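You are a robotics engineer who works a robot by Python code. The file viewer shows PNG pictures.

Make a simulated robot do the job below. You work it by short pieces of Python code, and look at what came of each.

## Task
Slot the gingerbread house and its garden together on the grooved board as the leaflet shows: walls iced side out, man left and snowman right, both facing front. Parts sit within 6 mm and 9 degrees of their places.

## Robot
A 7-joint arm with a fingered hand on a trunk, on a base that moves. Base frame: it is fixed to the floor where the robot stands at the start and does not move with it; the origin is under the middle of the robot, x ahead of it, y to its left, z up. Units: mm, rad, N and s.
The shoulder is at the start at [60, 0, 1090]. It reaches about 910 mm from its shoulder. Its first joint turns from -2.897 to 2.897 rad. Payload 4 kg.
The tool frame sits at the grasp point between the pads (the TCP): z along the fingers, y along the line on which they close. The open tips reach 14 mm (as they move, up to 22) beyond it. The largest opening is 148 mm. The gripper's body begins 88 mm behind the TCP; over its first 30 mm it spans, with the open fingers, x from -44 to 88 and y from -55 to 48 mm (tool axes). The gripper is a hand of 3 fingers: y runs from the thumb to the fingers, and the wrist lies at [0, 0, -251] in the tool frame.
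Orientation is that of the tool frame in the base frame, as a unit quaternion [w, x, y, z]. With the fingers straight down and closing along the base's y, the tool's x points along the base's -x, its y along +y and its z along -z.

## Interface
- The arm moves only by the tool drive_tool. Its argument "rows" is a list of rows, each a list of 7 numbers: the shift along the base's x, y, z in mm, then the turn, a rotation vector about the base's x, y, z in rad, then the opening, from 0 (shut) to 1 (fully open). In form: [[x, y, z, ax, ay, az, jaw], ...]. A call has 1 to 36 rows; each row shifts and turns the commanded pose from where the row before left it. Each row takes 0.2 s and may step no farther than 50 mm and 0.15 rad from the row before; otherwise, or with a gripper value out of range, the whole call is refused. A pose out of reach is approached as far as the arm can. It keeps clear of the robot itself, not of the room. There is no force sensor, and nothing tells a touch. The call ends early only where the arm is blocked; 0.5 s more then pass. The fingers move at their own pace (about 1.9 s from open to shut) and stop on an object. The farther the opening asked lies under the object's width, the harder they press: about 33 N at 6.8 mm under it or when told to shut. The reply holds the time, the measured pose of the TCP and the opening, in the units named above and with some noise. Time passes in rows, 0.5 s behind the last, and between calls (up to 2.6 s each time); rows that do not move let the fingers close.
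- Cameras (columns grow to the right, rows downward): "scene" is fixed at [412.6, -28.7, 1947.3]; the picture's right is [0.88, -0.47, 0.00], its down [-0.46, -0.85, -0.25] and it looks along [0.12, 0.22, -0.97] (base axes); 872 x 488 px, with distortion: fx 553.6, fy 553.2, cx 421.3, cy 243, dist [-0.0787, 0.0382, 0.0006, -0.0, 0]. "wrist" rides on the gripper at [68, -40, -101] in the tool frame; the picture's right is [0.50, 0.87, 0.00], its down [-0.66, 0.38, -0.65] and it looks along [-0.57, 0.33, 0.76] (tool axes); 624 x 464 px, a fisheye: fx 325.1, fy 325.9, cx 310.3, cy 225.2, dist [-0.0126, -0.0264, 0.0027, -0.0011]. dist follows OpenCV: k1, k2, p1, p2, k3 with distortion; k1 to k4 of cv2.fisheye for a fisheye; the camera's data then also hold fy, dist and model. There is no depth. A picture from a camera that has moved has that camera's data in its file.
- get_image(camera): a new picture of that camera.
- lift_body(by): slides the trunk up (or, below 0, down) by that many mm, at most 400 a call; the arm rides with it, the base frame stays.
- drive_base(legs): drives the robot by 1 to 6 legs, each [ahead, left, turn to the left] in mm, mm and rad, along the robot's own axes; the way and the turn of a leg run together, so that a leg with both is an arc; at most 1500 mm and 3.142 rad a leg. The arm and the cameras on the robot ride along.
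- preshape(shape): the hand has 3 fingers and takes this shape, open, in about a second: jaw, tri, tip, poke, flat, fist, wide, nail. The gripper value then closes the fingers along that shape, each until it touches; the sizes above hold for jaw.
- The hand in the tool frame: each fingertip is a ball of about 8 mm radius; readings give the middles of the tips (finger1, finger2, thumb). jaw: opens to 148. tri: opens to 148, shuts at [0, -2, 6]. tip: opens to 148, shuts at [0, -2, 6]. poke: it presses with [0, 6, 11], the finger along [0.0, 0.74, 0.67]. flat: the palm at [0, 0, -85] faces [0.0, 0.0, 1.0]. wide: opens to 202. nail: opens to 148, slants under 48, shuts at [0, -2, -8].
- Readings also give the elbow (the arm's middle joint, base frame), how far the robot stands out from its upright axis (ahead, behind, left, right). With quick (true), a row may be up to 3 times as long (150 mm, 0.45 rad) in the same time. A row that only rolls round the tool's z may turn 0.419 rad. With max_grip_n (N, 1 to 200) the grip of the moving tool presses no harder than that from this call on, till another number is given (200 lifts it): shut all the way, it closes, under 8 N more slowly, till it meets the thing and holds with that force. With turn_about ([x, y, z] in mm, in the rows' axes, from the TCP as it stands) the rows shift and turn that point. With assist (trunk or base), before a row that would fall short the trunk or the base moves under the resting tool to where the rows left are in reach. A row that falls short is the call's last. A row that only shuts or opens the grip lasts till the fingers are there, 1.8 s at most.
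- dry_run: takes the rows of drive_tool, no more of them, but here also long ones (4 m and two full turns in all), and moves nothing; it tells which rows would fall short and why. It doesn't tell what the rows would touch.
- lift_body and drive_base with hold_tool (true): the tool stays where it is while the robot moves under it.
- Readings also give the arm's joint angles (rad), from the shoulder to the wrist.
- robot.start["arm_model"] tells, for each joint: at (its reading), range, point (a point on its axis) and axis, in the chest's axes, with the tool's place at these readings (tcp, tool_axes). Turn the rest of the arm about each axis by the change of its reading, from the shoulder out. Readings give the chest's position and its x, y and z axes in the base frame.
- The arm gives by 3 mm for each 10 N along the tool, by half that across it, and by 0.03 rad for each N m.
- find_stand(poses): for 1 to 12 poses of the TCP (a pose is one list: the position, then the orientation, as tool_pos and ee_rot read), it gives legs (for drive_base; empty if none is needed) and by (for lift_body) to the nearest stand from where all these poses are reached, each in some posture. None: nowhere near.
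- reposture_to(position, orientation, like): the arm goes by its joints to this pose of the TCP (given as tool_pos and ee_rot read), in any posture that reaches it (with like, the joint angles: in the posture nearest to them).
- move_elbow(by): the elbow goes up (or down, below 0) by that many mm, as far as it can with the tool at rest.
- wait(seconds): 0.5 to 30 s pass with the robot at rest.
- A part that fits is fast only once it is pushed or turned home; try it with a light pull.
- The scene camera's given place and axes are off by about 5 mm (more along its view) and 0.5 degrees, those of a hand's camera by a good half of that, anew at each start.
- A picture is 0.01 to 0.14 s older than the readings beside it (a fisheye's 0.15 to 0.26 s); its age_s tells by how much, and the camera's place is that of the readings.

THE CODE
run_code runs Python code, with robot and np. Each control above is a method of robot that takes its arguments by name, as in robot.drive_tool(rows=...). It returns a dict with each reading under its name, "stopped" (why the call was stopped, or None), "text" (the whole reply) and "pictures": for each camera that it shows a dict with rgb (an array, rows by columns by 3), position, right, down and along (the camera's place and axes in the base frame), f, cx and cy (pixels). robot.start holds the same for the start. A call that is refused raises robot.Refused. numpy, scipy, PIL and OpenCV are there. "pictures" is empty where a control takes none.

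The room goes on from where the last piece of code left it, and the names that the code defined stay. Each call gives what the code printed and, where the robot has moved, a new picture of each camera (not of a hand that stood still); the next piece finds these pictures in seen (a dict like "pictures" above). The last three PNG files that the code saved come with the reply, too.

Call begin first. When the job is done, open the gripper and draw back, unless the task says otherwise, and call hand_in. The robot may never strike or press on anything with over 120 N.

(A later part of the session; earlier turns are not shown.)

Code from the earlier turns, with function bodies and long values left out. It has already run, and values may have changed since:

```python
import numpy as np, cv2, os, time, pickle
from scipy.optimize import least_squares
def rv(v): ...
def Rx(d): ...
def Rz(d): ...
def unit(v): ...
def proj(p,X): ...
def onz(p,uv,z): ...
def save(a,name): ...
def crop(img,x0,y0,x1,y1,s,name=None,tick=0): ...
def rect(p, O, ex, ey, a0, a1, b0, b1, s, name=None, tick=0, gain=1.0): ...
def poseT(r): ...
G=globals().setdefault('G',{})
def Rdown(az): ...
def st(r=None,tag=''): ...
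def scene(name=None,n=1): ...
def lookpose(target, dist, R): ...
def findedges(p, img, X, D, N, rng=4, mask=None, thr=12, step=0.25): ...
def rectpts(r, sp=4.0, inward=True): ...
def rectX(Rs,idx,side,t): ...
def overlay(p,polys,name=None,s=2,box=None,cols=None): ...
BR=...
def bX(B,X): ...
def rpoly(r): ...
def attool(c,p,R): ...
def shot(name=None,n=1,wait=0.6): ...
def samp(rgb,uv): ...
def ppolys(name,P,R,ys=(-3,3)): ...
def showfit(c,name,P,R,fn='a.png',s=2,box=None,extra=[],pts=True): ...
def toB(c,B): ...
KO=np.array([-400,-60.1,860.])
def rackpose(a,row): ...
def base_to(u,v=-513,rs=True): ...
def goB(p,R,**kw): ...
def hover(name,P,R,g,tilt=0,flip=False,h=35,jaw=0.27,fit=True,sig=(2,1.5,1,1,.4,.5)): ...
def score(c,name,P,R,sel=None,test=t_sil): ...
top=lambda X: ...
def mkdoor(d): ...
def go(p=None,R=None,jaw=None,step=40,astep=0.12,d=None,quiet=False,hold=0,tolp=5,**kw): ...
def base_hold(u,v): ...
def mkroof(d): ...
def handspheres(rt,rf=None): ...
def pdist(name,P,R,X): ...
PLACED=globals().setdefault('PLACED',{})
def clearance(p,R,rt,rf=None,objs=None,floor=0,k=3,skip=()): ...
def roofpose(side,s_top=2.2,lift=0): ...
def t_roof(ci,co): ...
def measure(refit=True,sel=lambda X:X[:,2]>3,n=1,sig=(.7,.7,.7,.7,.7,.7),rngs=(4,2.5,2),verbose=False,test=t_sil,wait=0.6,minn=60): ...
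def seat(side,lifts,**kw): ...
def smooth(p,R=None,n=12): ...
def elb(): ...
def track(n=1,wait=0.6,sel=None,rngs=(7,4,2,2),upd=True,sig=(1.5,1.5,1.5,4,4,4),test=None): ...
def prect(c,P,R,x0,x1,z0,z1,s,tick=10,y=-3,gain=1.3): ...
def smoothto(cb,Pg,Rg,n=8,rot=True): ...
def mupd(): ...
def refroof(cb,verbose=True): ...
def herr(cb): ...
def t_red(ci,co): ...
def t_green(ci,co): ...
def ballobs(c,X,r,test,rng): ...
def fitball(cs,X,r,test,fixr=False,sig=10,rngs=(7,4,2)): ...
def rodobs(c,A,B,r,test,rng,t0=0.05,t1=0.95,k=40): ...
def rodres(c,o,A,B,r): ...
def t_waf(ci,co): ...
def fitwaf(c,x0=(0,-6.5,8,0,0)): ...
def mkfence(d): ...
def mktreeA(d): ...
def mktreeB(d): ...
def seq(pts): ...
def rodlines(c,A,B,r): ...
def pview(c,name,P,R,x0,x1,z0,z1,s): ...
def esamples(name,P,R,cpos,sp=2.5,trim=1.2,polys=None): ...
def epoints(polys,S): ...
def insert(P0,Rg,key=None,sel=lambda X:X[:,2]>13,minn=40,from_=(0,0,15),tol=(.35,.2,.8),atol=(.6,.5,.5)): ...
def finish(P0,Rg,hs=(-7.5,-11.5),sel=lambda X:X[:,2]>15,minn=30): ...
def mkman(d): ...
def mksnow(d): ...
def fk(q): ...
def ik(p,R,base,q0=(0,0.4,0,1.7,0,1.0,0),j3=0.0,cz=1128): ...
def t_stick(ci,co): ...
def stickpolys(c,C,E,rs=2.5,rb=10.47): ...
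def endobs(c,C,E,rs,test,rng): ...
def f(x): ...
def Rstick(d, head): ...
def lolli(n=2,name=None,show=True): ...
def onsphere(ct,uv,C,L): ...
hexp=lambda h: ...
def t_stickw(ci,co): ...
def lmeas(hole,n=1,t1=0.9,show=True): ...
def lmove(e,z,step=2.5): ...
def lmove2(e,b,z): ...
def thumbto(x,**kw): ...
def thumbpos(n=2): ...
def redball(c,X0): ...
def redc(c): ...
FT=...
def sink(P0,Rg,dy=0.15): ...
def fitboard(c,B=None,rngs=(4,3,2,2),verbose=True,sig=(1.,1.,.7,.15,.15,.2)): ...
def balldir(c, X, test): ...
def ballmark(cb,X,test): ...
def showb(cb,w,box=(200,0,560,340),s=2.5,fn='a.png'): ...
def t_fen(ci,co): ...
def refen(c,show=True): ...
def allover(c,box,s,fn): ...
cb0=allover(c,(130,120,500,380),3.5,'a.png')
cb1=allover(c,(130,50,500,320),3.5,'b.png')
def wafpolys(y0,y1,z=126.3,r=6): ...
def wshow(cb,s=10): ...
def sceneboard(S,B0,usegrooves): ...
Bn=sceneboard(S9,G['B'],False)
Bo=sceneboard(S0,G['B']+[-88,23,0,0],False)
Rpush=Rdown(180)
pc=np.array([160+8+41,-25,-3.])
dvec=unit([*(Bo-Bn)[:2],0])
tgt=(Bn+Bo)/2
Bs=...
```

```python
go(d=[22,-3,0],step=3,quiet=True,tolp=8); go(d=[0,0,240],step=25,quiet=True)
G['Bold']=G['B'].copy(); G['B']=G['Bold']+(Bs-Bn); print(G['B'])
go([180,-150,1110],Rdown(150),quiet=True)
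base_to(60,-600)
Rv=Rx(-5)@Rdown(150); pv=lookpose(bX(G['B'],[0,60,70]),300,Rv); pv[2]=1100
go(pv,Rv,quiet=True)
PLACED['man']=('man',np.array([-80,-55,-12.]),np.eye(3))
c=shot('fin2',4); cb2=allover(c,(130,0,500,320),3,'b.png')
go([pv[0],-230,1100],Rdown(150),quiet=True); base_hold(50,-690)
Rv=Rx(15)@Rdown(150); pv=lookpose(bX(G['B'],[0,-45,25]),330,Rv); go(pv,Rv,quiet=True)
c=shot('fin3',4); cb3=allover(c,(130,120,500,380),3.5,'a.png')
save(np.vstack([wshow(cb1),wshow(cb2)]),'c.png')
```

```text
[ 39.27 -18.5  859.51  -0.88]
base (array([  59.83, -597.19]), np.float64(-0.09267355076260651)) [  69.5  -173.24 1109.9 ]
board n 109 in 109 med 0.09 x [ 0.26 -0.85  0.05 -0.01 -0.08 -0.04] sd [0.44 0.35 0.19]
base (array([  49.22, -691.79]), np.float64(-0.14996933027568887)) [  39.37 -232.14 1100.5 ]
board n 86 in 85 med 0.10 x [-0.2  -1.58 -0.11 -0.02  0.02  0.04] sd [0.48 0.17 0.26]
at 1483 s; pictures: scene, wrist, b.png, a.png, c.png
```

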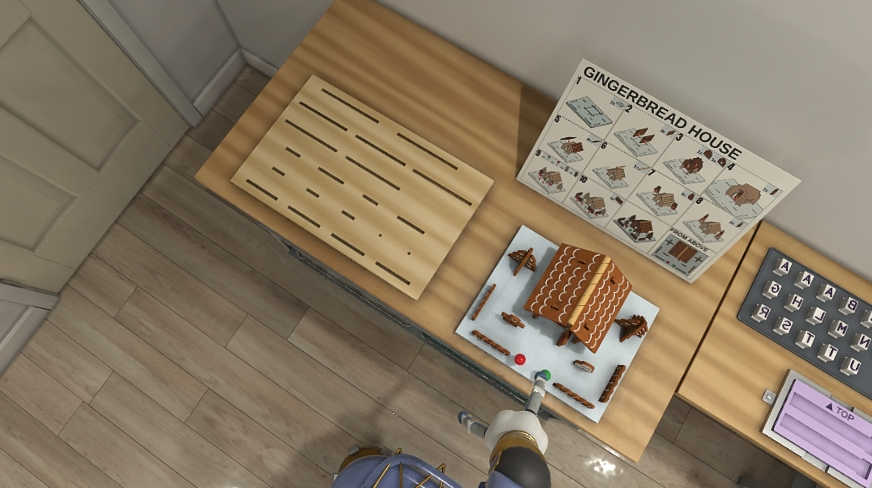

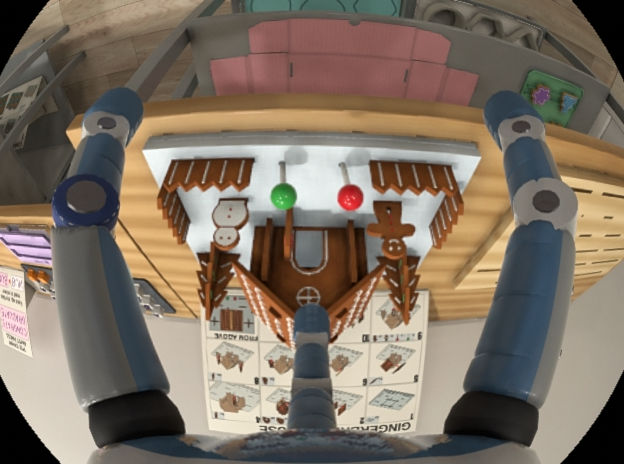

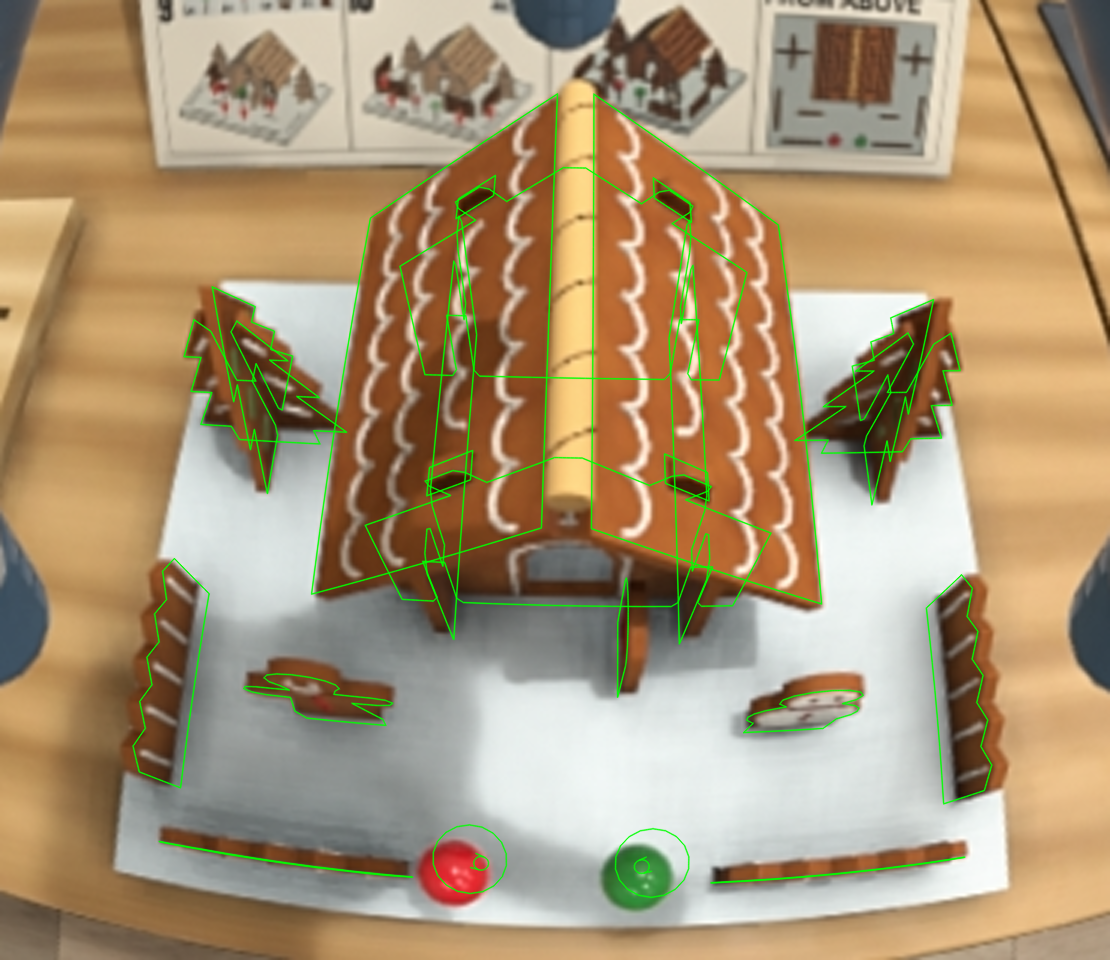

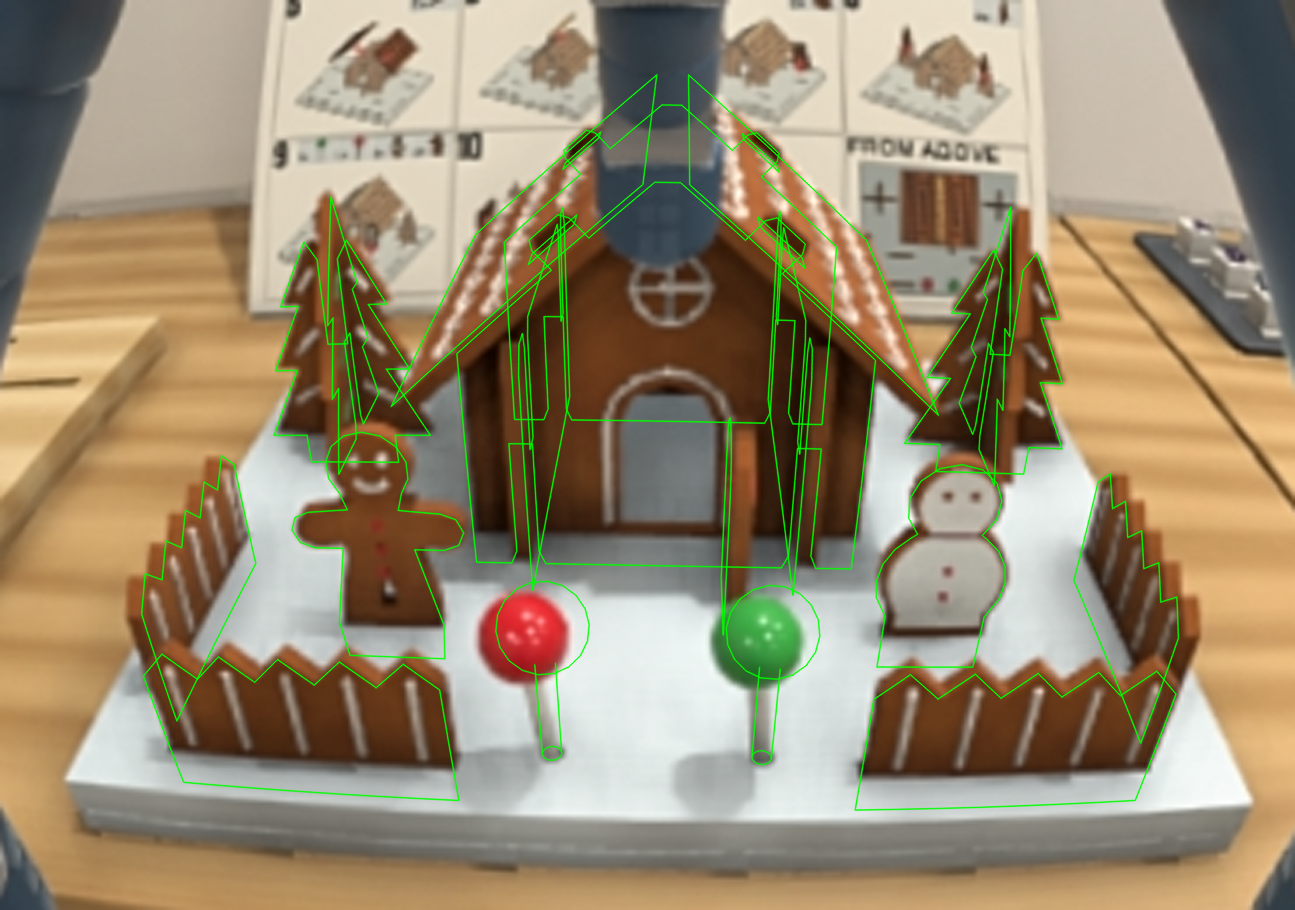

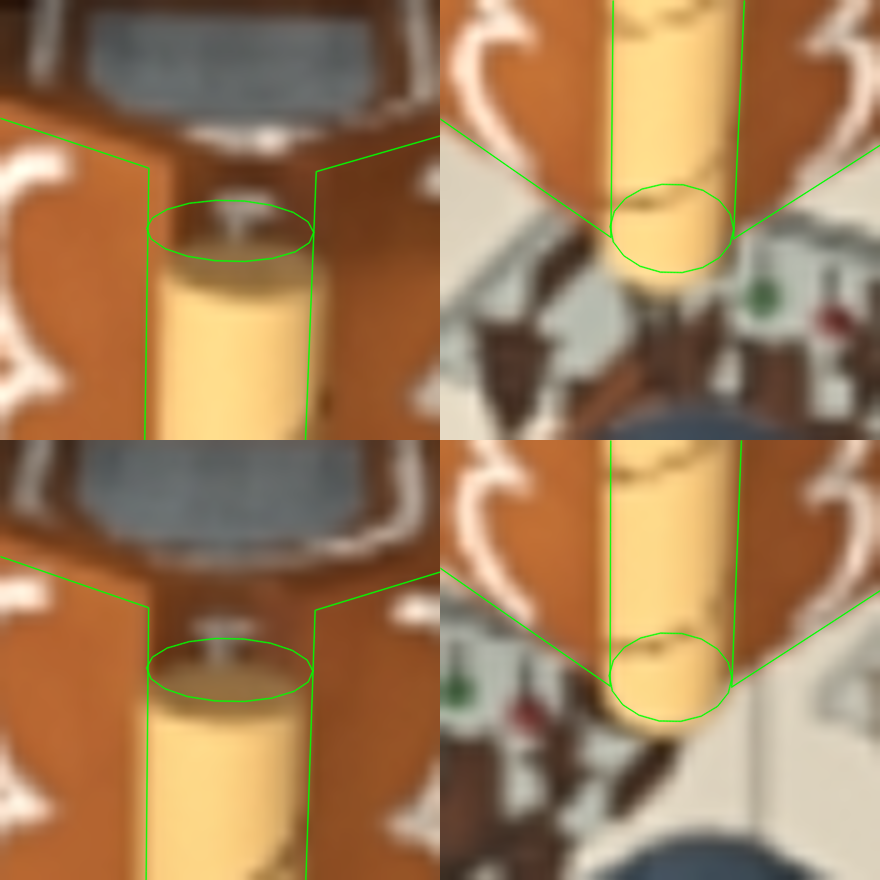

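```python
def balltri(cbs,X,test):
    A=np.zeros((3,3)); b=np.zeros(3)
    for q in cbs:
        dv=balldir(q,np.array(X,float),test)
        if dv is None: print('not seen'); continue
        dv=q['R']@dv; M=np.eye(3)-np.outer(dv,dv); A+=M; b+=M@q['position']
    A[2,2]+=0.2; b[2]+=0.2*41.6
    return np.linalg.solve(A,b)
def fb(cbs,X,t): return fitball(cbs,np.array(X,float),10.7,t,fixr=False,sig=5)
print('before',fb([cb0,cb1],[-27,-109,42],t_red),fb([cb0,cb1],[27,-109,42],t_green))
XR=fb([cb2,cb3],[-31,-112,41.6],t_red); XG=fb([cb2,cb3],[23,-112,41.6],t_green); print('now',XR,XG)
for k,X in (('red',XR[0]),('green',XG[0])):
    for j,Rr in enumerate((np.eye(3),Rz(90))): PLACED[k+str(j)]=('lolli',np.array([X[0],X[1],-12.]),Rr)
for k,u in (('red',-27),('green',27)):
    for az in (80,90,100): print(k,az,clearance(np.array([u-2,-110,47.6]),Rdown(az),26,k=3,skip=(k+'0',k+'1')))
```

```text
before (array([ -27.81, -110.69,   42.49]), np.float64(10.435814078473935), [36, 36]) (array([  26.57, -110.52,   42.54]), np.float64(10.523317690942585), [31, 36])
now (array([ -31.26, -113.06,   42.3 ]), np.float64(10.406078201513656), [36, 36]) (array([  22.65, -112.77,   42.26]), np.float64(10.534711866125418), [36, 32])
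red 80 [(8.2, 'green0', 'f22'), (10.1, 'green1', 'f22'), (12.2, 'fenFL', 'f12')]
red 90 [(8.1, 'fenFL', 'f12'), (13.2, 'green0', 'f22'), (14.4, 'green1', 'f22')]
red 100 [(4.3, 'fenFL', 'f12'), (18.2, 'green0', 'f22'), (19.5, 'green1', 'f22')]
green 80 [(6.5, 'fenFR', 'f22'), (21.8, 'red0', 'f12'), (23.5, 'red1', 'f12')]
green 90 [(10.1, 'fenFR', 'f22'), (16.7, 'red0', 'f12'), (18.4, 'red1', 'f12')]
green 100 [(11.7, 'red0', 'f12'), (14.0, 'fenFR', 'f22'), (14.0, 'red1', 'f11')]
at 1483 s; pictures: none, as the robot has not moved
```

```python
goB([27,-160,150],Rdown(150),jaw=0.27,quiet=True)
goB([27,-112,130],Rdown(92),quiet=True)
goB([25,-110.5,75],Rdown(92),step=15,quiet=True)
c=shot('str0',3); cb=fitboard(c); print(cb['P'],c['w'])
Xb=ballmark(cb,XG[0],t_green); print(Xb)
a=overlay(cb,[rpoly(BR[0]),hexp((27,-108.1)),hexp((-27,-108.1))]+stickpolys(cb,Xb,np.array([27,-108.1,0]),2.5,10.5)+ppolys(*PLACED['fenFR'],(-3,))+ppolys(*PLACED['snow'],(-3,)),'a.png',4,(200,0,480,260))
```

```text
board n 18 in 18 med 0.03 x [ 0.39 -0.39 -0.09 -0.03 -0.07 -0.03] sd [0.69 0.83 0.47]
[  25.03 -109.63   74.79] 39.8
[  22.96 -111.34   41.6 ]
at 1489 s; pictures: scene, wrist, a.png
```

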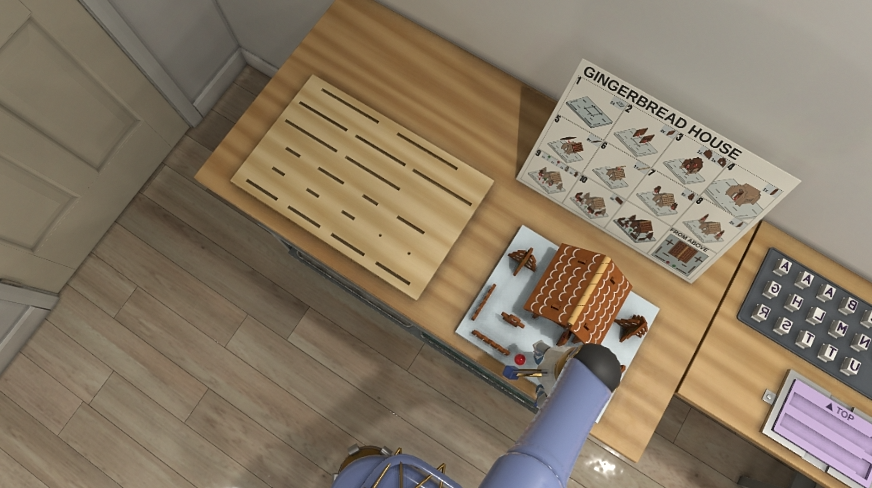

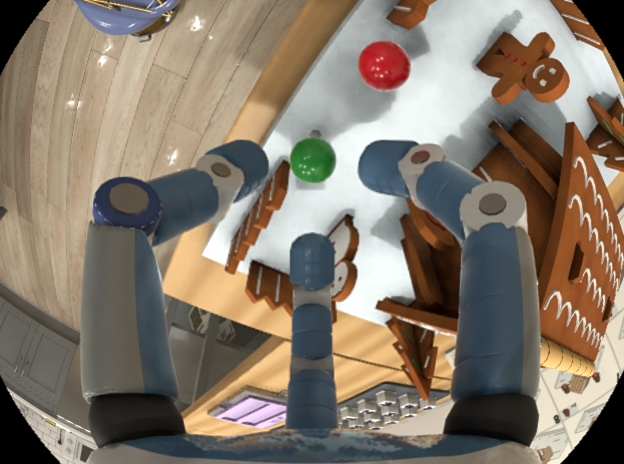

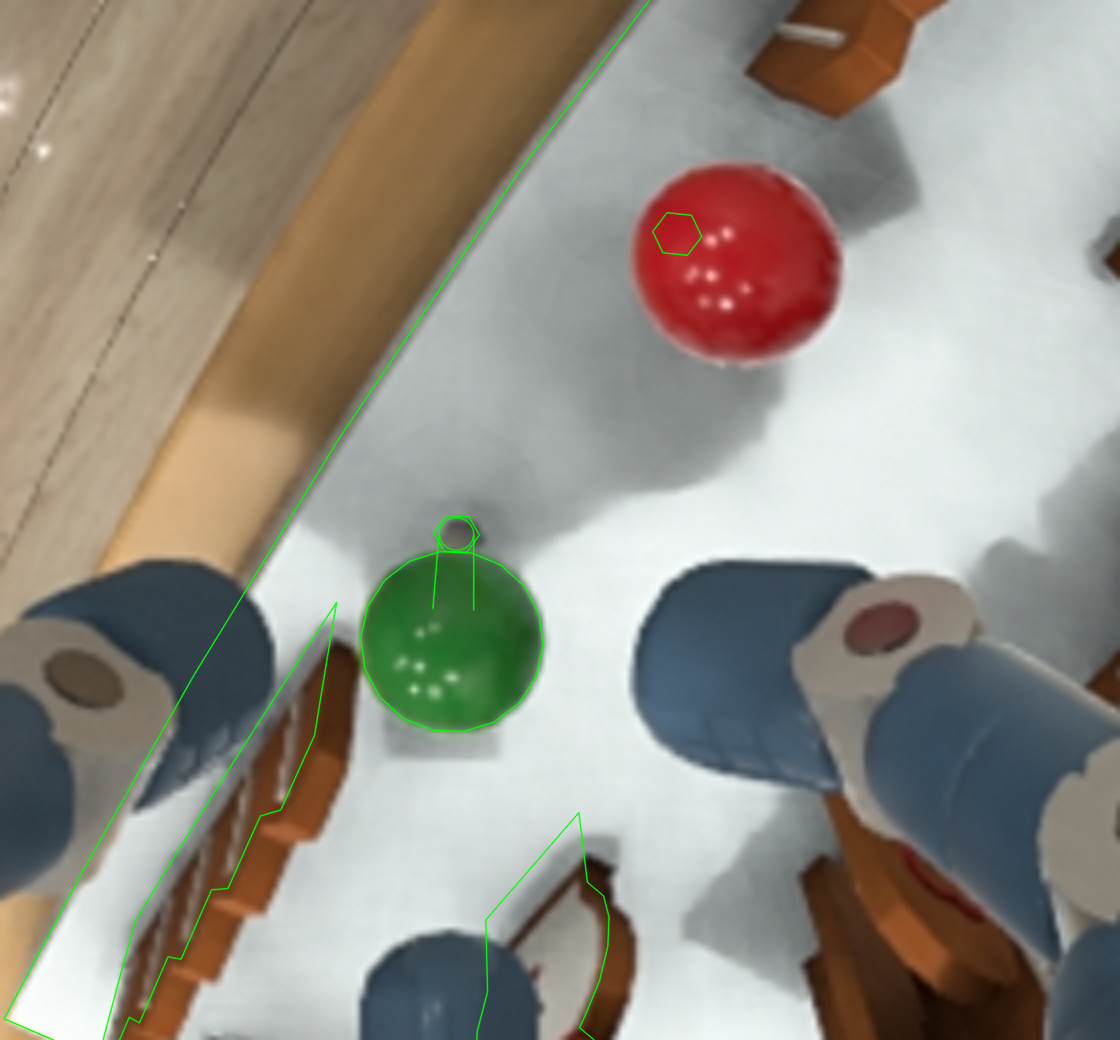

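```python
Xo=ballmark(cb,XR[0],t_red); print(Xo); G['balls']=[(Xo,t_red)]
def toB_(p,step=4):
    c=shot(None,1); cb=fitboard(c,verbose=False); d=np.asarray(p,float)-cb['P']; go(d=Rz(G['B'][3])@d,step=step,quiet=True); return cb['P']
def slowopen(j0,j1,n=5):
    rows=[[0,0,0,0,0,0,float(j)] for j in np.linspace(j0,j1,n)]; G['r']=robot.drive_tool(rows=rows); G['jaw']=j1
print(toB_([25,-110,47.5],6))
go(jaw=0,max_grip_n=4,quiet=True)
print(toB_([27.2,-107.8,47.5],1)); c=shot(None,1); cb=fitboard(c,verbose=False); print(cb['P'],c['w'],c['tips'].tolist())
go(jaw=0.24,quiet=True)
go(d=[0,0,28],step=6,quiet=True)
c=shot('str1',3); cb=fitboard(c); Xb=ballmark(cb,[27,-108,41.6],t_green); print('green',Xb)
a=overlay(cb,[rpoly(BR[0]),hexp((27,-108.1))]+stickpolys(cb,np.array([27,-108.1,41.8]),np.array([27,-108.1,0]),2.5,10.5),'a.png',4,(200,0,480,260))
```

```text
[ -31.04 -111.6    41.6 ]
[  25.06 -109.66   74.69]
[  25.1  -110.5    47.67]
[  25.74 -107.29   46.87] 18.4 [[14.6, 8.0, 6.0], [-13.6, 7.8, 6.1], [-0.4, -16.9, 5.0]]
board n 20 in 20 med 0.06 x [-0.14  0.6  -0.97 -0.06  0.01 -0.11] sd [0.08 0.13 0.29]
Traceback (most recent call last):
  File "code185", line 11, in <module>
    c=shot('str1',3); cb=fitboard(c); Xb=ballmark(cb,[27,-108,41.6],t_green); print('green',Xb)
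                                         ~~~~~~~~^^^^^^^^^^^^^^^^^^^^^^^^^^^
ValueError: matmul: Input operand 1 does not have enough dimensions (has 0, gufunc core with signature (n?,k),(k,m?)->(n?,m?) requires 1)
at 1497 s; pictures: scene, wrist
```

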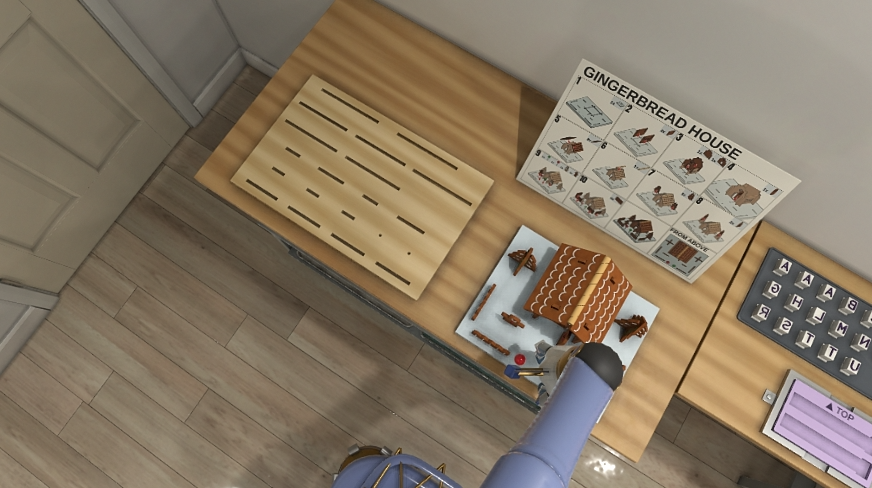

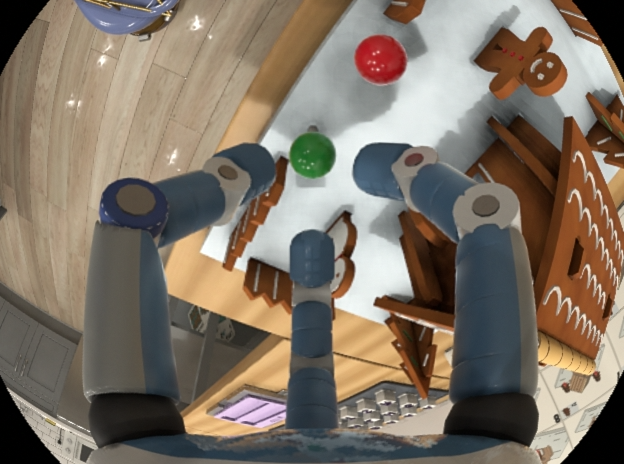

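```python
def blobball(cb,X,col,rad=34):
    uv=proj(cb,np.array(X,float)); a=cb['rgb'].astype(float); yy,xx=np.mgrid[:a.shape[0],:a.shape[1]]
    m=((a[...,1]>1.25*a[...,0])&(a[...,1]>1.25*a[...,2])) if col=='g' else ((a[...,0]>2.6*a[...,1])&(a[...,2]>0.8*a[...,1]))
    m&=np.hypot(xx-uv[0],yy-uv[1])<rad+8; X1=onz(cb,np.array([xx[m].mean(),yy[m].mean()]),41.6)
    return ballmark(cb,X1,t_green if col=='g' else t_red)
print(cb['P'],'green',blobball(cb,[25,-110,41.6],'g'))
a=overlay(cb,[rpoly(BR[0]),hexp((27,-108.1))]+stickpolys(cb,np.array([27,-108.1,41.8]),np.array([27,-108.1,0]),2.5,10.5),'a.png',6,(250,20,420,200))
```

```text
[  26.24 -107.14   75.8 ] green [  22.45 -110.15   41.6 ]
at 1497 s; pictures: a.png
```

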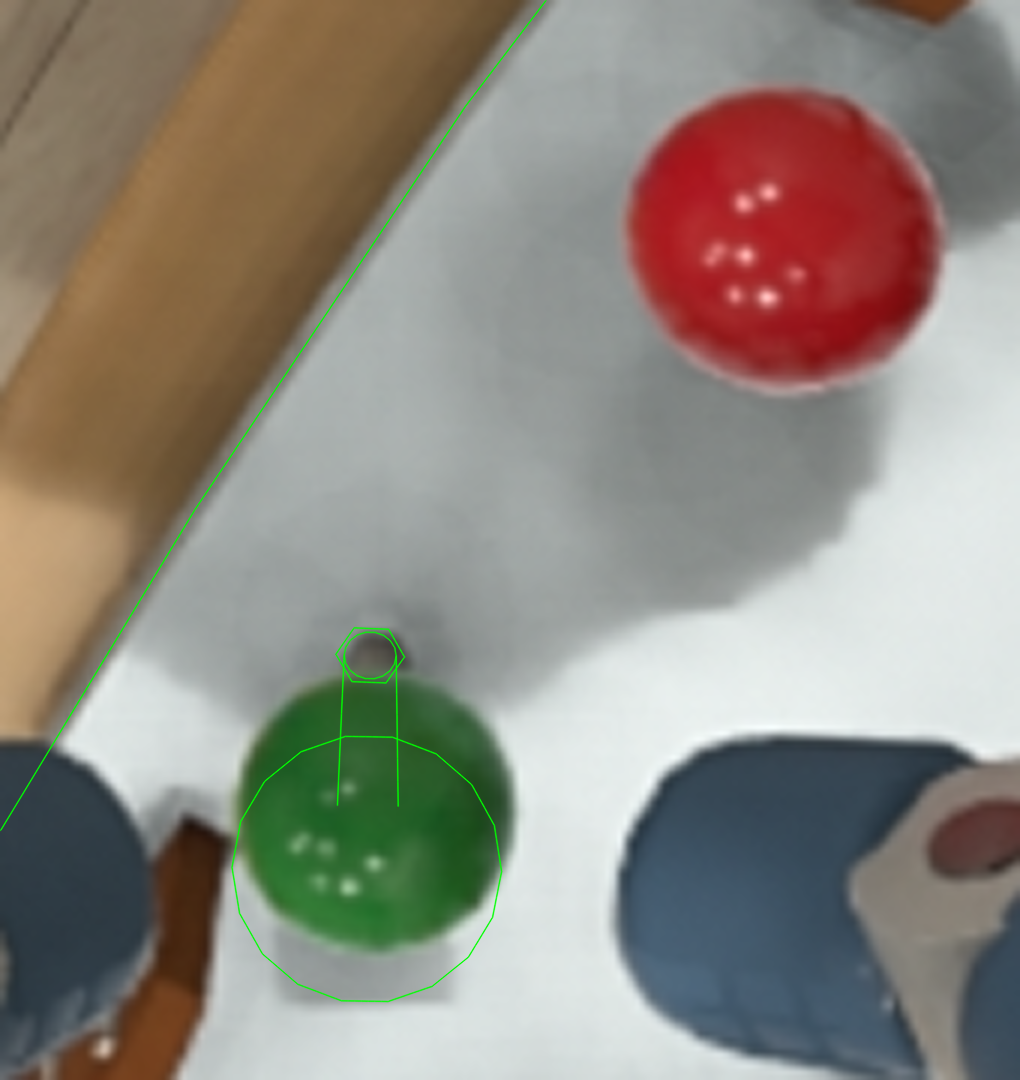

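```python
go(jaw=0.27,quiet=True)
print(toB_([23.5,-109.7,47.3],6))
go(jaw=0,max_grip_n=4,quiet=True)
for k in range(2): print(toB_([28.9,-107.0,47.3],1))
c=shot(None,1); cb=fitboard(c,verbose=False); print(cb['P'],c['w'],c['tips'].tolist())
go(jaw=0.24,quiet=True)
go(d=[-1.5,0,28],step=6,quiet=True)
c=shot('str2',3); cb=fitboard(c); print(cb['P'],'green',blobball(cb,[27,-108,41.6],'g'))
a=overlay(cb,[rpoly(BR[0]),hexp((27,-108.1))]+stickpolys(cb,np.array([27,-108.1,41.8]),np.array([27,-108.1,0]),2.5,10.5),'a.png',6,(250,20,420,200))
```

```text
[  26.25 -107.1    75.79]
[  24.27 -110.55   46.58]
[  28.38 -106.51   47.47]
[  28.74 -107.27   47.3 ] 5.2 [[5.7, 3.4, 4.8], [-9.4, 5.3, 4.9], [-0.7, -10.9, 6.1]]
board n 18 in 18 med 0.06 x [-0.57  0.13  0.04 -0.02 -0.08 -0.11] sd [0.08 0.14 0.3 ]
Traceback (most recent call last):
  File "code187", line 8, in <module>
    c=shot('str2',3); cb=fitboard(c); print(cb['P'],'green',blobball(cb,[27,-108,41.6],'g'))
                                                            ~~~~~~~~^^^^^^^^^^^^^^^^^^^^^^^
  File "code186", line 5, in blobball
    return ballmark(cb,X1,t_green if col=='g' else t_red)
ValueError: matmul: Input operand 1 does not have enough dimensions (has 0, gufunc core with signature (n?,k),(k,m?)->(n?,m?) requires 1)
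at 1508 s; pictures: scene, wrist
```

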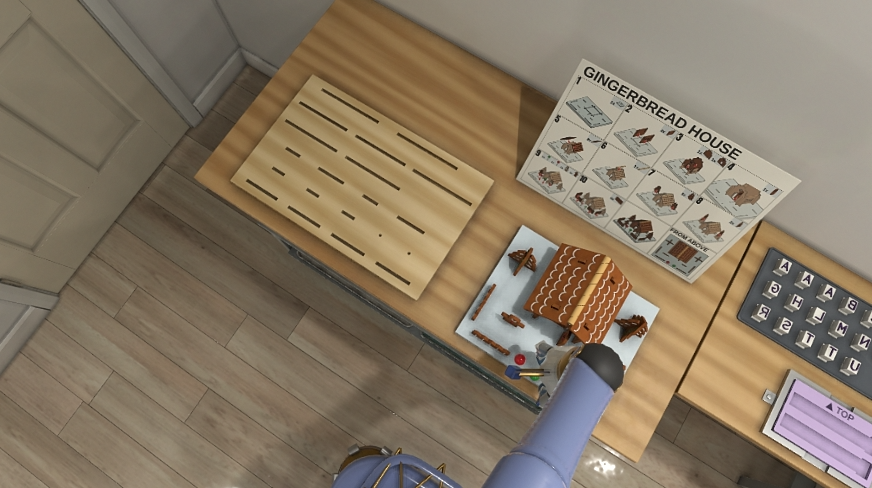

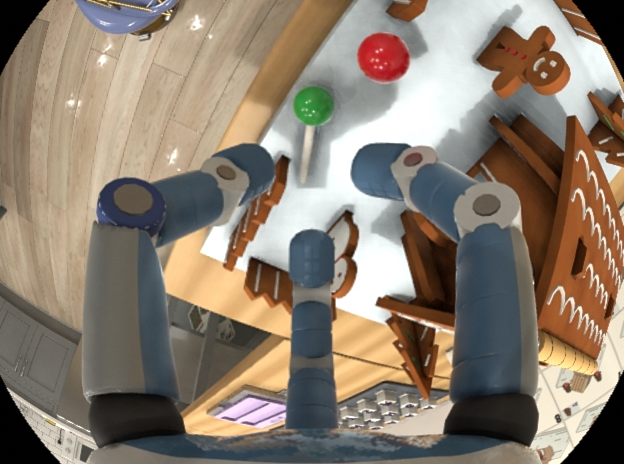

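```python
def lying(cb,uvb,uvt,z0=0):
    X=onz(cb,np.array(uvb,float),z0+10.5); dv=cb['R']@balldir(cb,X,t_green); X=cb['position']+dv*(z0+10.5-cb['position'][2])/dv[2]
    E=onz(cb,np.array(uvt,float),z0+2.5); return X,E,np.linalg.norm(X-E),np.degrees(np.arctan2(*(E-X)[1::-1]))
print(lying(cb,(313.5,105.5),(304.5,180)))
c=shot('str3',3,1.0); cb=fitboard(c); print(lying(cb,(313.5,105.5),(304.5,180)))
a=rect(cb,[0,0,4],[1,0,0],[0,1,0],-60,100,-40,-150,7,'a.png',tick=10)
crop(c['rgb'],260,40,420,220,6,'b.png',tick=10);
```

```text
(array([  12.2 , -117.12,   10.5 ]), array([ 58.63, -94.  ,   2.5 ]), np.float64(52.48429316192274), np.float64(26.47496167843569))
board n 19 in 19 med 0.05 x [-0.52  0.19 -0.09 -0.04 -0.05 -0.12] sd [0.08 0.13 0.29]
(array([  12.18, -117.11,   10.5 ]), array([ 58.55, -94.01,   2.5 ]), np.float64(52.42276930423151), np.float64(26.47524694983728))
at 1509 s; pictures: scene, wrist, a.png, b.png
```

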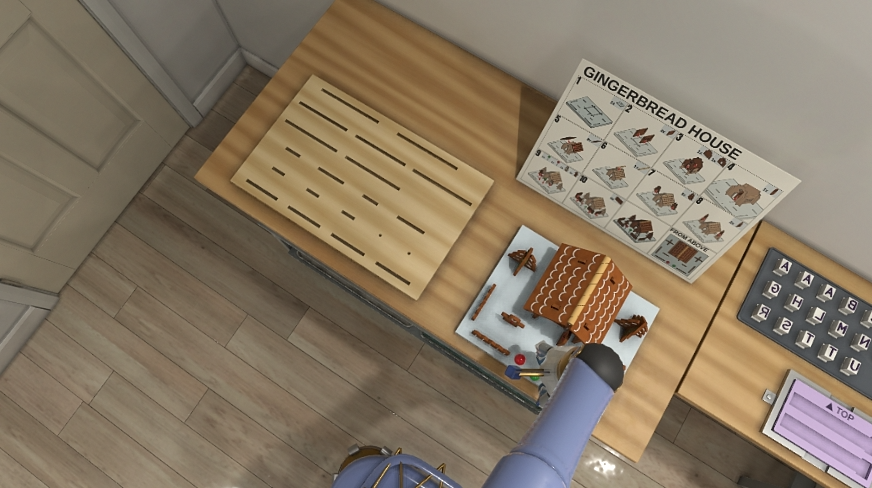

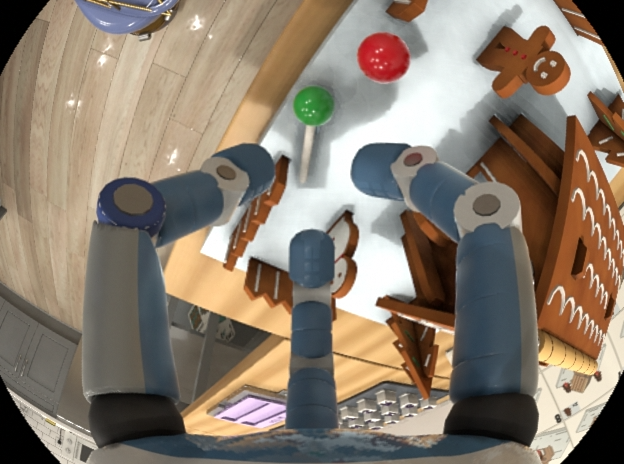

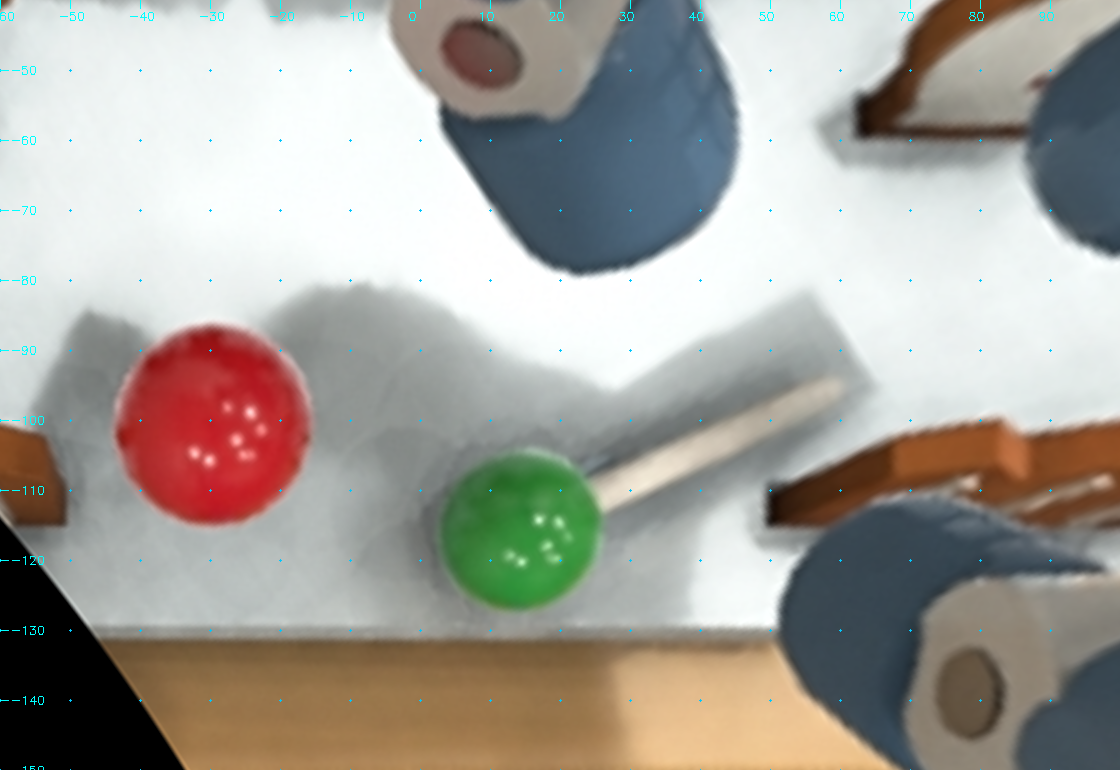

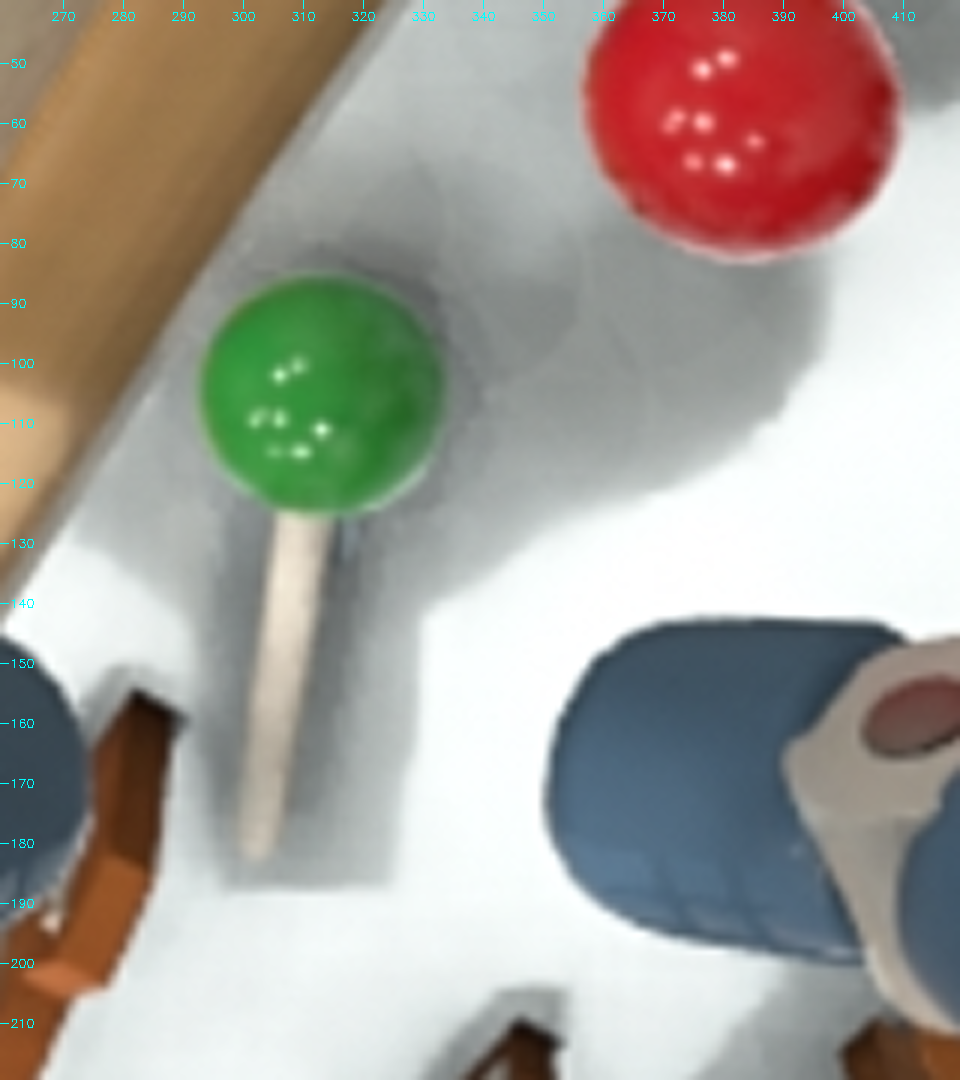

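```python
for j in '01': PLACED.pop('green'+j,None)
for j,Rr in enumerate((np.eye(3),Rz(90),Rz(45),Rz(-45))): PLACED['red%d'%j]=('lolli',np.array([-31,-112.5,-11.5]),Rr)
for az in (30,36,42): print('pick',az,clearance(np.array([12.2,-117.1,15.8]),Rdown(az),24,k=4,floor=-50))
for sa in (80,90,100):
    d=np.array([np.cos(np.radians(sa))*np.cos(.19),np.sin(np.radians(sa))*np.cos(.19),np.sin(.19)])
    for head in (55,65,75,85,95):
        R=Rstick(d,head); p=np.array([27,-108.1,41.6])-R@[0,1,4.5]
        print(sa,head,clearance(p,R,17,k=2,floor=-50),clearance(p,R,21,k=2,floor=-50))
```

```text
pick 30 [(5.5, 'red1', 'th1'), (6.1, 'red3', 'th1'), (10.1, 'red2', 'th1'), (11.4, 'red0', 'th1')]
pick 36 [(9.1, 'fenFR', 'f21'), (9.7, 'red1', 'th1'), (10.0, 'red3', 'th1'), (14.7, 'red2', 'th1')]
pick 42 [(5.4, 'fenFR', 'f21'), (13.8, 'red1', 'th1'), (13.9, 'red3', 'th1'), (18.1, 'red0', 'th1')]
80 55 [(-11.7, 'red3', 'f21'), (-10.8, 'red1', 'f21')] [(-12.7, 'red1', 'f21'), (-11.5, 'red0', 'f21')]
80 65 [(-4.4, 'red1', 'f21'), (-4.3, 'red3', 'f21')] [(-6.2, 'red3', 'f21'), (-5.3, 'red1', 'f21')]
80 75 [(3.7, 'red3', 'f21'), (3.8, 'fenFR', 'f12')] [(1.1, 'fenFR', 'f12'), (1.9, 'red3', 'f21')]
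80 85 [(1.2, 'fenFR', 'f12'), (10.6, 'red3', 'f21')] [(-1.4, 'fenFR', 'f12'), (8.6, 'red3', 'f21')]
80 95 [(-1.9, 'fenFR', 'f12'), (16.3, 'red3', 'f21')] [(-4.6, 'fenFR', 'f12'), (14.2, 'red3', 'f21')]
90 55 [(-5.5, 'red1', 'f21'), (-5.2, 'red3', 'f21')] [(-5.0, 'red3', 'f21'), (-4.9, 'red0', 'f21')]
90 65 [(1.2, 'red3', 'f21'), (1.5, 'red1', 'f21')] [(0.6, 'red3', 'f21'), (0.7, 'red1', 'f21')]
90 75 [(3.4, 'fenFR', 'f12'), (8.0, 'red3', 'f21')] [(0.3, 'fenFR', 'f12'), (6.7, 'red3', 'f21')]
90 85 [(0.9, 'fenFR', 'f12'), (14.2, 'red3', 'f21')] [(-2.0, 'fenFR', 'f12'), (12.6, 'red3', 'f21')]
90 95 [(-2.1, 'fenFR', 'f12'), (19.5, 'red3', 'f21')] [(-4.8, 'fenFR', 'f12'), (17.7, 'red0', 'f22')]
100 55 [(1.8, 'red1', 'f21'), (2.1, 'red3', 'f21')] [(2.2, 'red0', 'f21'), (2.4, 'red1', 'f21')]
100 65 [(6.1, 'fenFR', 'f12'), (7.8, 'red3', 'f21')] [(3.1, 'fenFR', 'f12'), (7.5, 'red3', 'f21')]
100 75 [(4.3, 'fenFR', 'f12'), (13.2, 'red3', 'f21')] [(1.5, 'fenFR', 'f12'), (12.4, 'red3', 'f21')]
100 85 [(1.9, 'fenFR', 'f12'), (18.5, 'red3', 'f21')] [(-0.7, 'fenFR', 'f12'), (17.4, 'red0', 'f21')]
100 95 [(-1.1, 'fenFR', 'f12'), (23.1, 'red0', 'f22')] [(-3.8, 'fenFR', 'f12'), (21.7, 'red0', 'f22')]
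at 1509 s; pictures: none, as the robot has not moved
```

```python
G['balls']=[]
go(d=[0,0,75],step=20,quiet=True)
go([G['p'][0],-150,1010],Rdown(90),quiet=True)
go([-100,-130,1010],quiet=True)
base_hold(-80,-590)
P,R=rackpose(112,0)
go([P[0],P[1]+3.5,935],Rdown(89.5),jaw=0.1,quiet=True)
c=shot('rkA',3)
KB=np.array([*KO,-0.45]); ck=toB(c,KB)
a=rect(ck,[0,0,0],[1,0,0],[0,1,0],-60,200,130,-80,5,'a.png',tick=10)
```

```text
base (array([ -79.66, -588.45]), np.float64(0.0792137877766406)) [-102.7  -129.36 1010.2 ]
at 1520 s; pictures: scene, wrist, a.png
```

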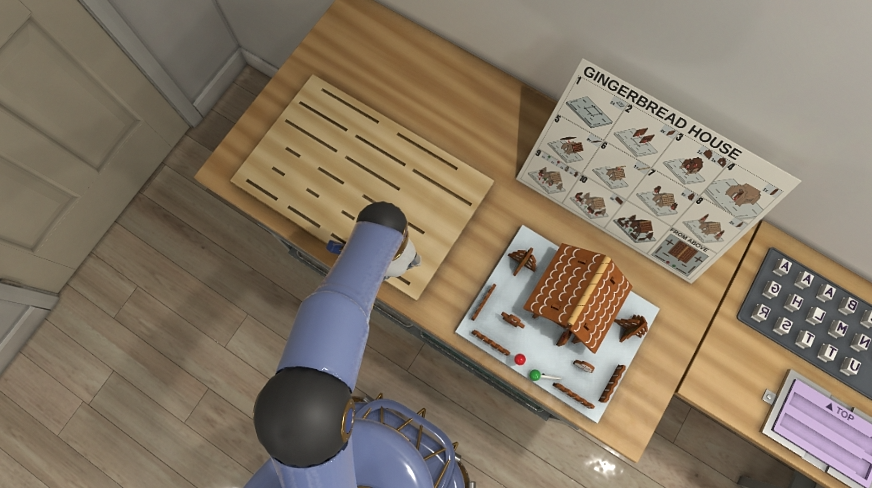

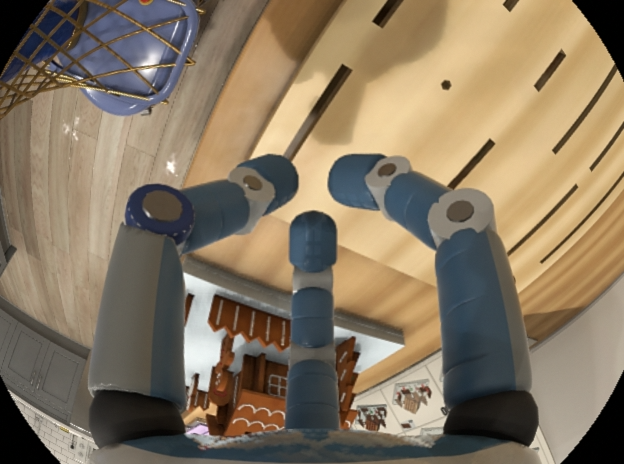

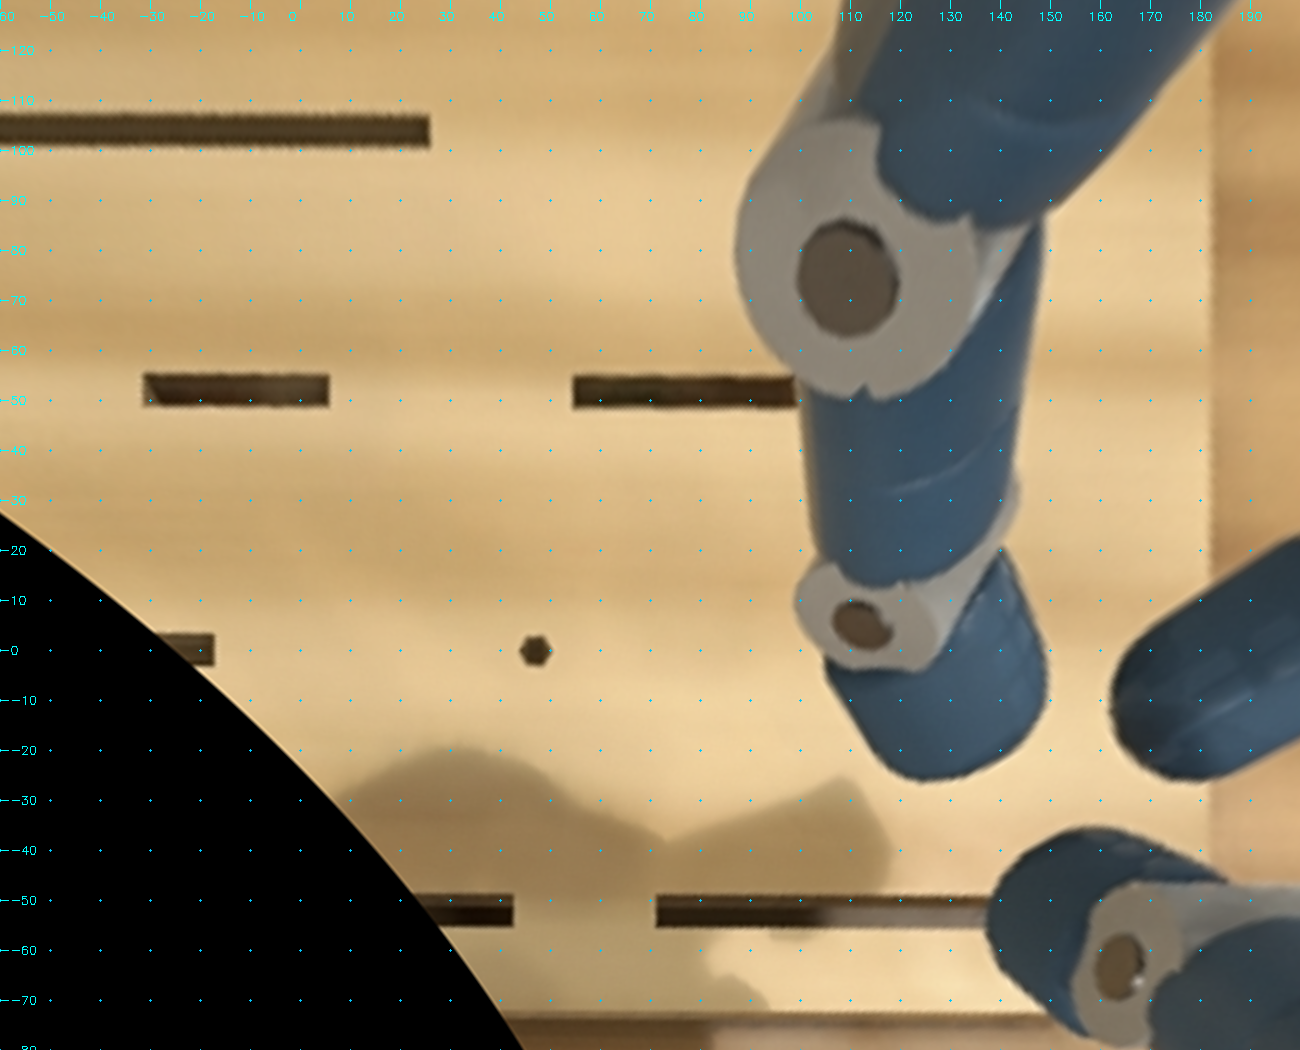

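```python
KRS=np.array([[112,-52.1,41,3.4],[2,-52.1,41,3.4],[-12.9,52,18.6,3.4],[85,51.8,30.5,3.4],[-40,104,66,3.4]])
idx=[];side=[];tt=[]
for i,r_ in enumerate(KRS):
    for s_,t_ in rectpts(r_,sp=2.0): idx.append(i);side.append(s_);tt.append(t_)
kidx,kside,ktt=map(np.array,(idx,side,tt)); KX,KD,KN=rectX(KRS,kidx,kside,ktt)
def kedges(cam,X,D,N,rng):
    ok,e,n,g=findedges(cam,cam['rgb'][...,1].astype(float),X,D,N,rng,None,thr=10)
    co=samp(cam['rgb'],e-2.5*n); ci=samp(cam['rgb'],e+2.0*n)
    ok&=(co[:,1]>105)&(co[:,0]>1.05*co[:,1])&(co[:,0]<1.35*co[:,1])&(co[:,2]<0.85*co[:,1])&(ci[:,1]<0.72*co[:,1])&(ci[:,2]<ci[:,0])&(ci[:,0]<1.62*ci[:,1])
    return ok,e,n
ok,e,n=kedges(ck,KX,KD,KN,3); W_=onz(ck,e+0.24*n*-1,0); off=np.sum((W_-KX)*KN,1); keep=np.zeros(len(KX),bool)
for i in range(len(KRS)):
    for s_ in range(4):
        k=(kidx==i)&(kside==s_)
        if (ok&k).sum()>=1:
            o=np.median(off[ok&k]); print(i,s_,(ok&k).sum(),round(o,2),round(off[ok&k].std(),2)); KX[k]+=KN[k]*o; keep|=k
KX,KD,KN,kidx,kside=KX[keep],KD[keep],KN[keep],kidx[keep],kside[keep]
def fitrack(c,B=None,rngs=(4,3,2,2),verbose=True,sig=(1.,1.,.7,.15,.15,.2)):
    c0=toB(c,KB); x=np.zeros(6); k=(kidx>0)|G.get('kown',True); X,D,N=KX[k],KD[k],KN[k]
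    def cam(x): return attool(c,c0['P']+x[:3],rv(np.radians(x[3:]))@c0['R'])
    for rng in rngs:
        ok,e,n=kedges(cam(x),X,D,N,rng); fs=max(1.0,rng/2.)
        def raw(x): return (np.sum((proj(cam(x),X[ok])-e[ok])*n[ok],1)+0.24)/0.4
        def res(x):
            a=raw(x); return np.concatenate([np.sign(a)*fs*np.sqrt(np.log1p((a/fs)**2)),x/np.array(sig)])
        s=least_squares(res,x); x=s.x
    f=raw(x)*.4; sd=np.sqrt(np.diag(np.linalg.inv(s.jac.T@s.jac)))
    if verbose: print('rack n',len(f),'in',int((abs(f)<.6).sum()),'med %.2f'%np.median(abs(f)),'x',x,'sd',sd[:3])
    q=cam(x); q['nin']=int((abs(f)<.6).sum()); q['bx']=x; q['be']=e[ok]
    return q
fitrack(c)
print([KX[(kidx==0)&(kside==s_)].mean(0) for s_ in range(4) if ((kidx==0)&(kside==s_)).any()])
go(d=[0,0,65],step=25,quiet=True); go([0,-150,1000],Rdown(89),jaw=0.25,quiet=True); go([129,-135,1000],quiet=True)
Pf=bX(G['B'],FT['fenFR'][0]); Rf=Rz(G['B'][3])
c,P1,R1=hover('fence',Pf,Rf,(0,32),h=30,jaw=0.22)
showfit(c,'fence',P1,R1,'b.png',3,(200,20,460,300));
```

```text
0 0 1 -0.02 0.0
0 2 32 -0.23 0.11
0 3 33 0.1 0.08
1 3 8 -0.17 0.01
2 0 1 -0.2 0.0
2 1 1 -0.24 0.0
2 2 17 0.01 0.07
2 3 17 -0.08 0.06
3 0 1 -0.22 0.0
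3 2 22 -0.15 0.11
3 3 21 0.1 0.09
4 1 1 -0.07 0.0
4 2 32 -0.12 0.08
4 3 32 -0.09 0.11
rack n 219 in 219 med 0.08 x [ 0.09 -0.01  0.13 -0.01  0.01  0.06] sd [0.22 0.08 0.24]
[array([ 70.98, -52.1 ,   0.  ]), array([112.  , -55.73,   0.  ]), array([112. , -48.8,   0. ])]
fit fence n 69 in 56 med 0.13 x [ 1.31  1.63 -0.04  0.35 -0.43  0.09] sd [0.22 0.23 0.37 0.57 0.27 0.14]
seen at [ 131.11 -130.11  847.47] d [ 1.57  1.8  -0.04]
at 1527 s; pictures: scene, wrist, b.png
```

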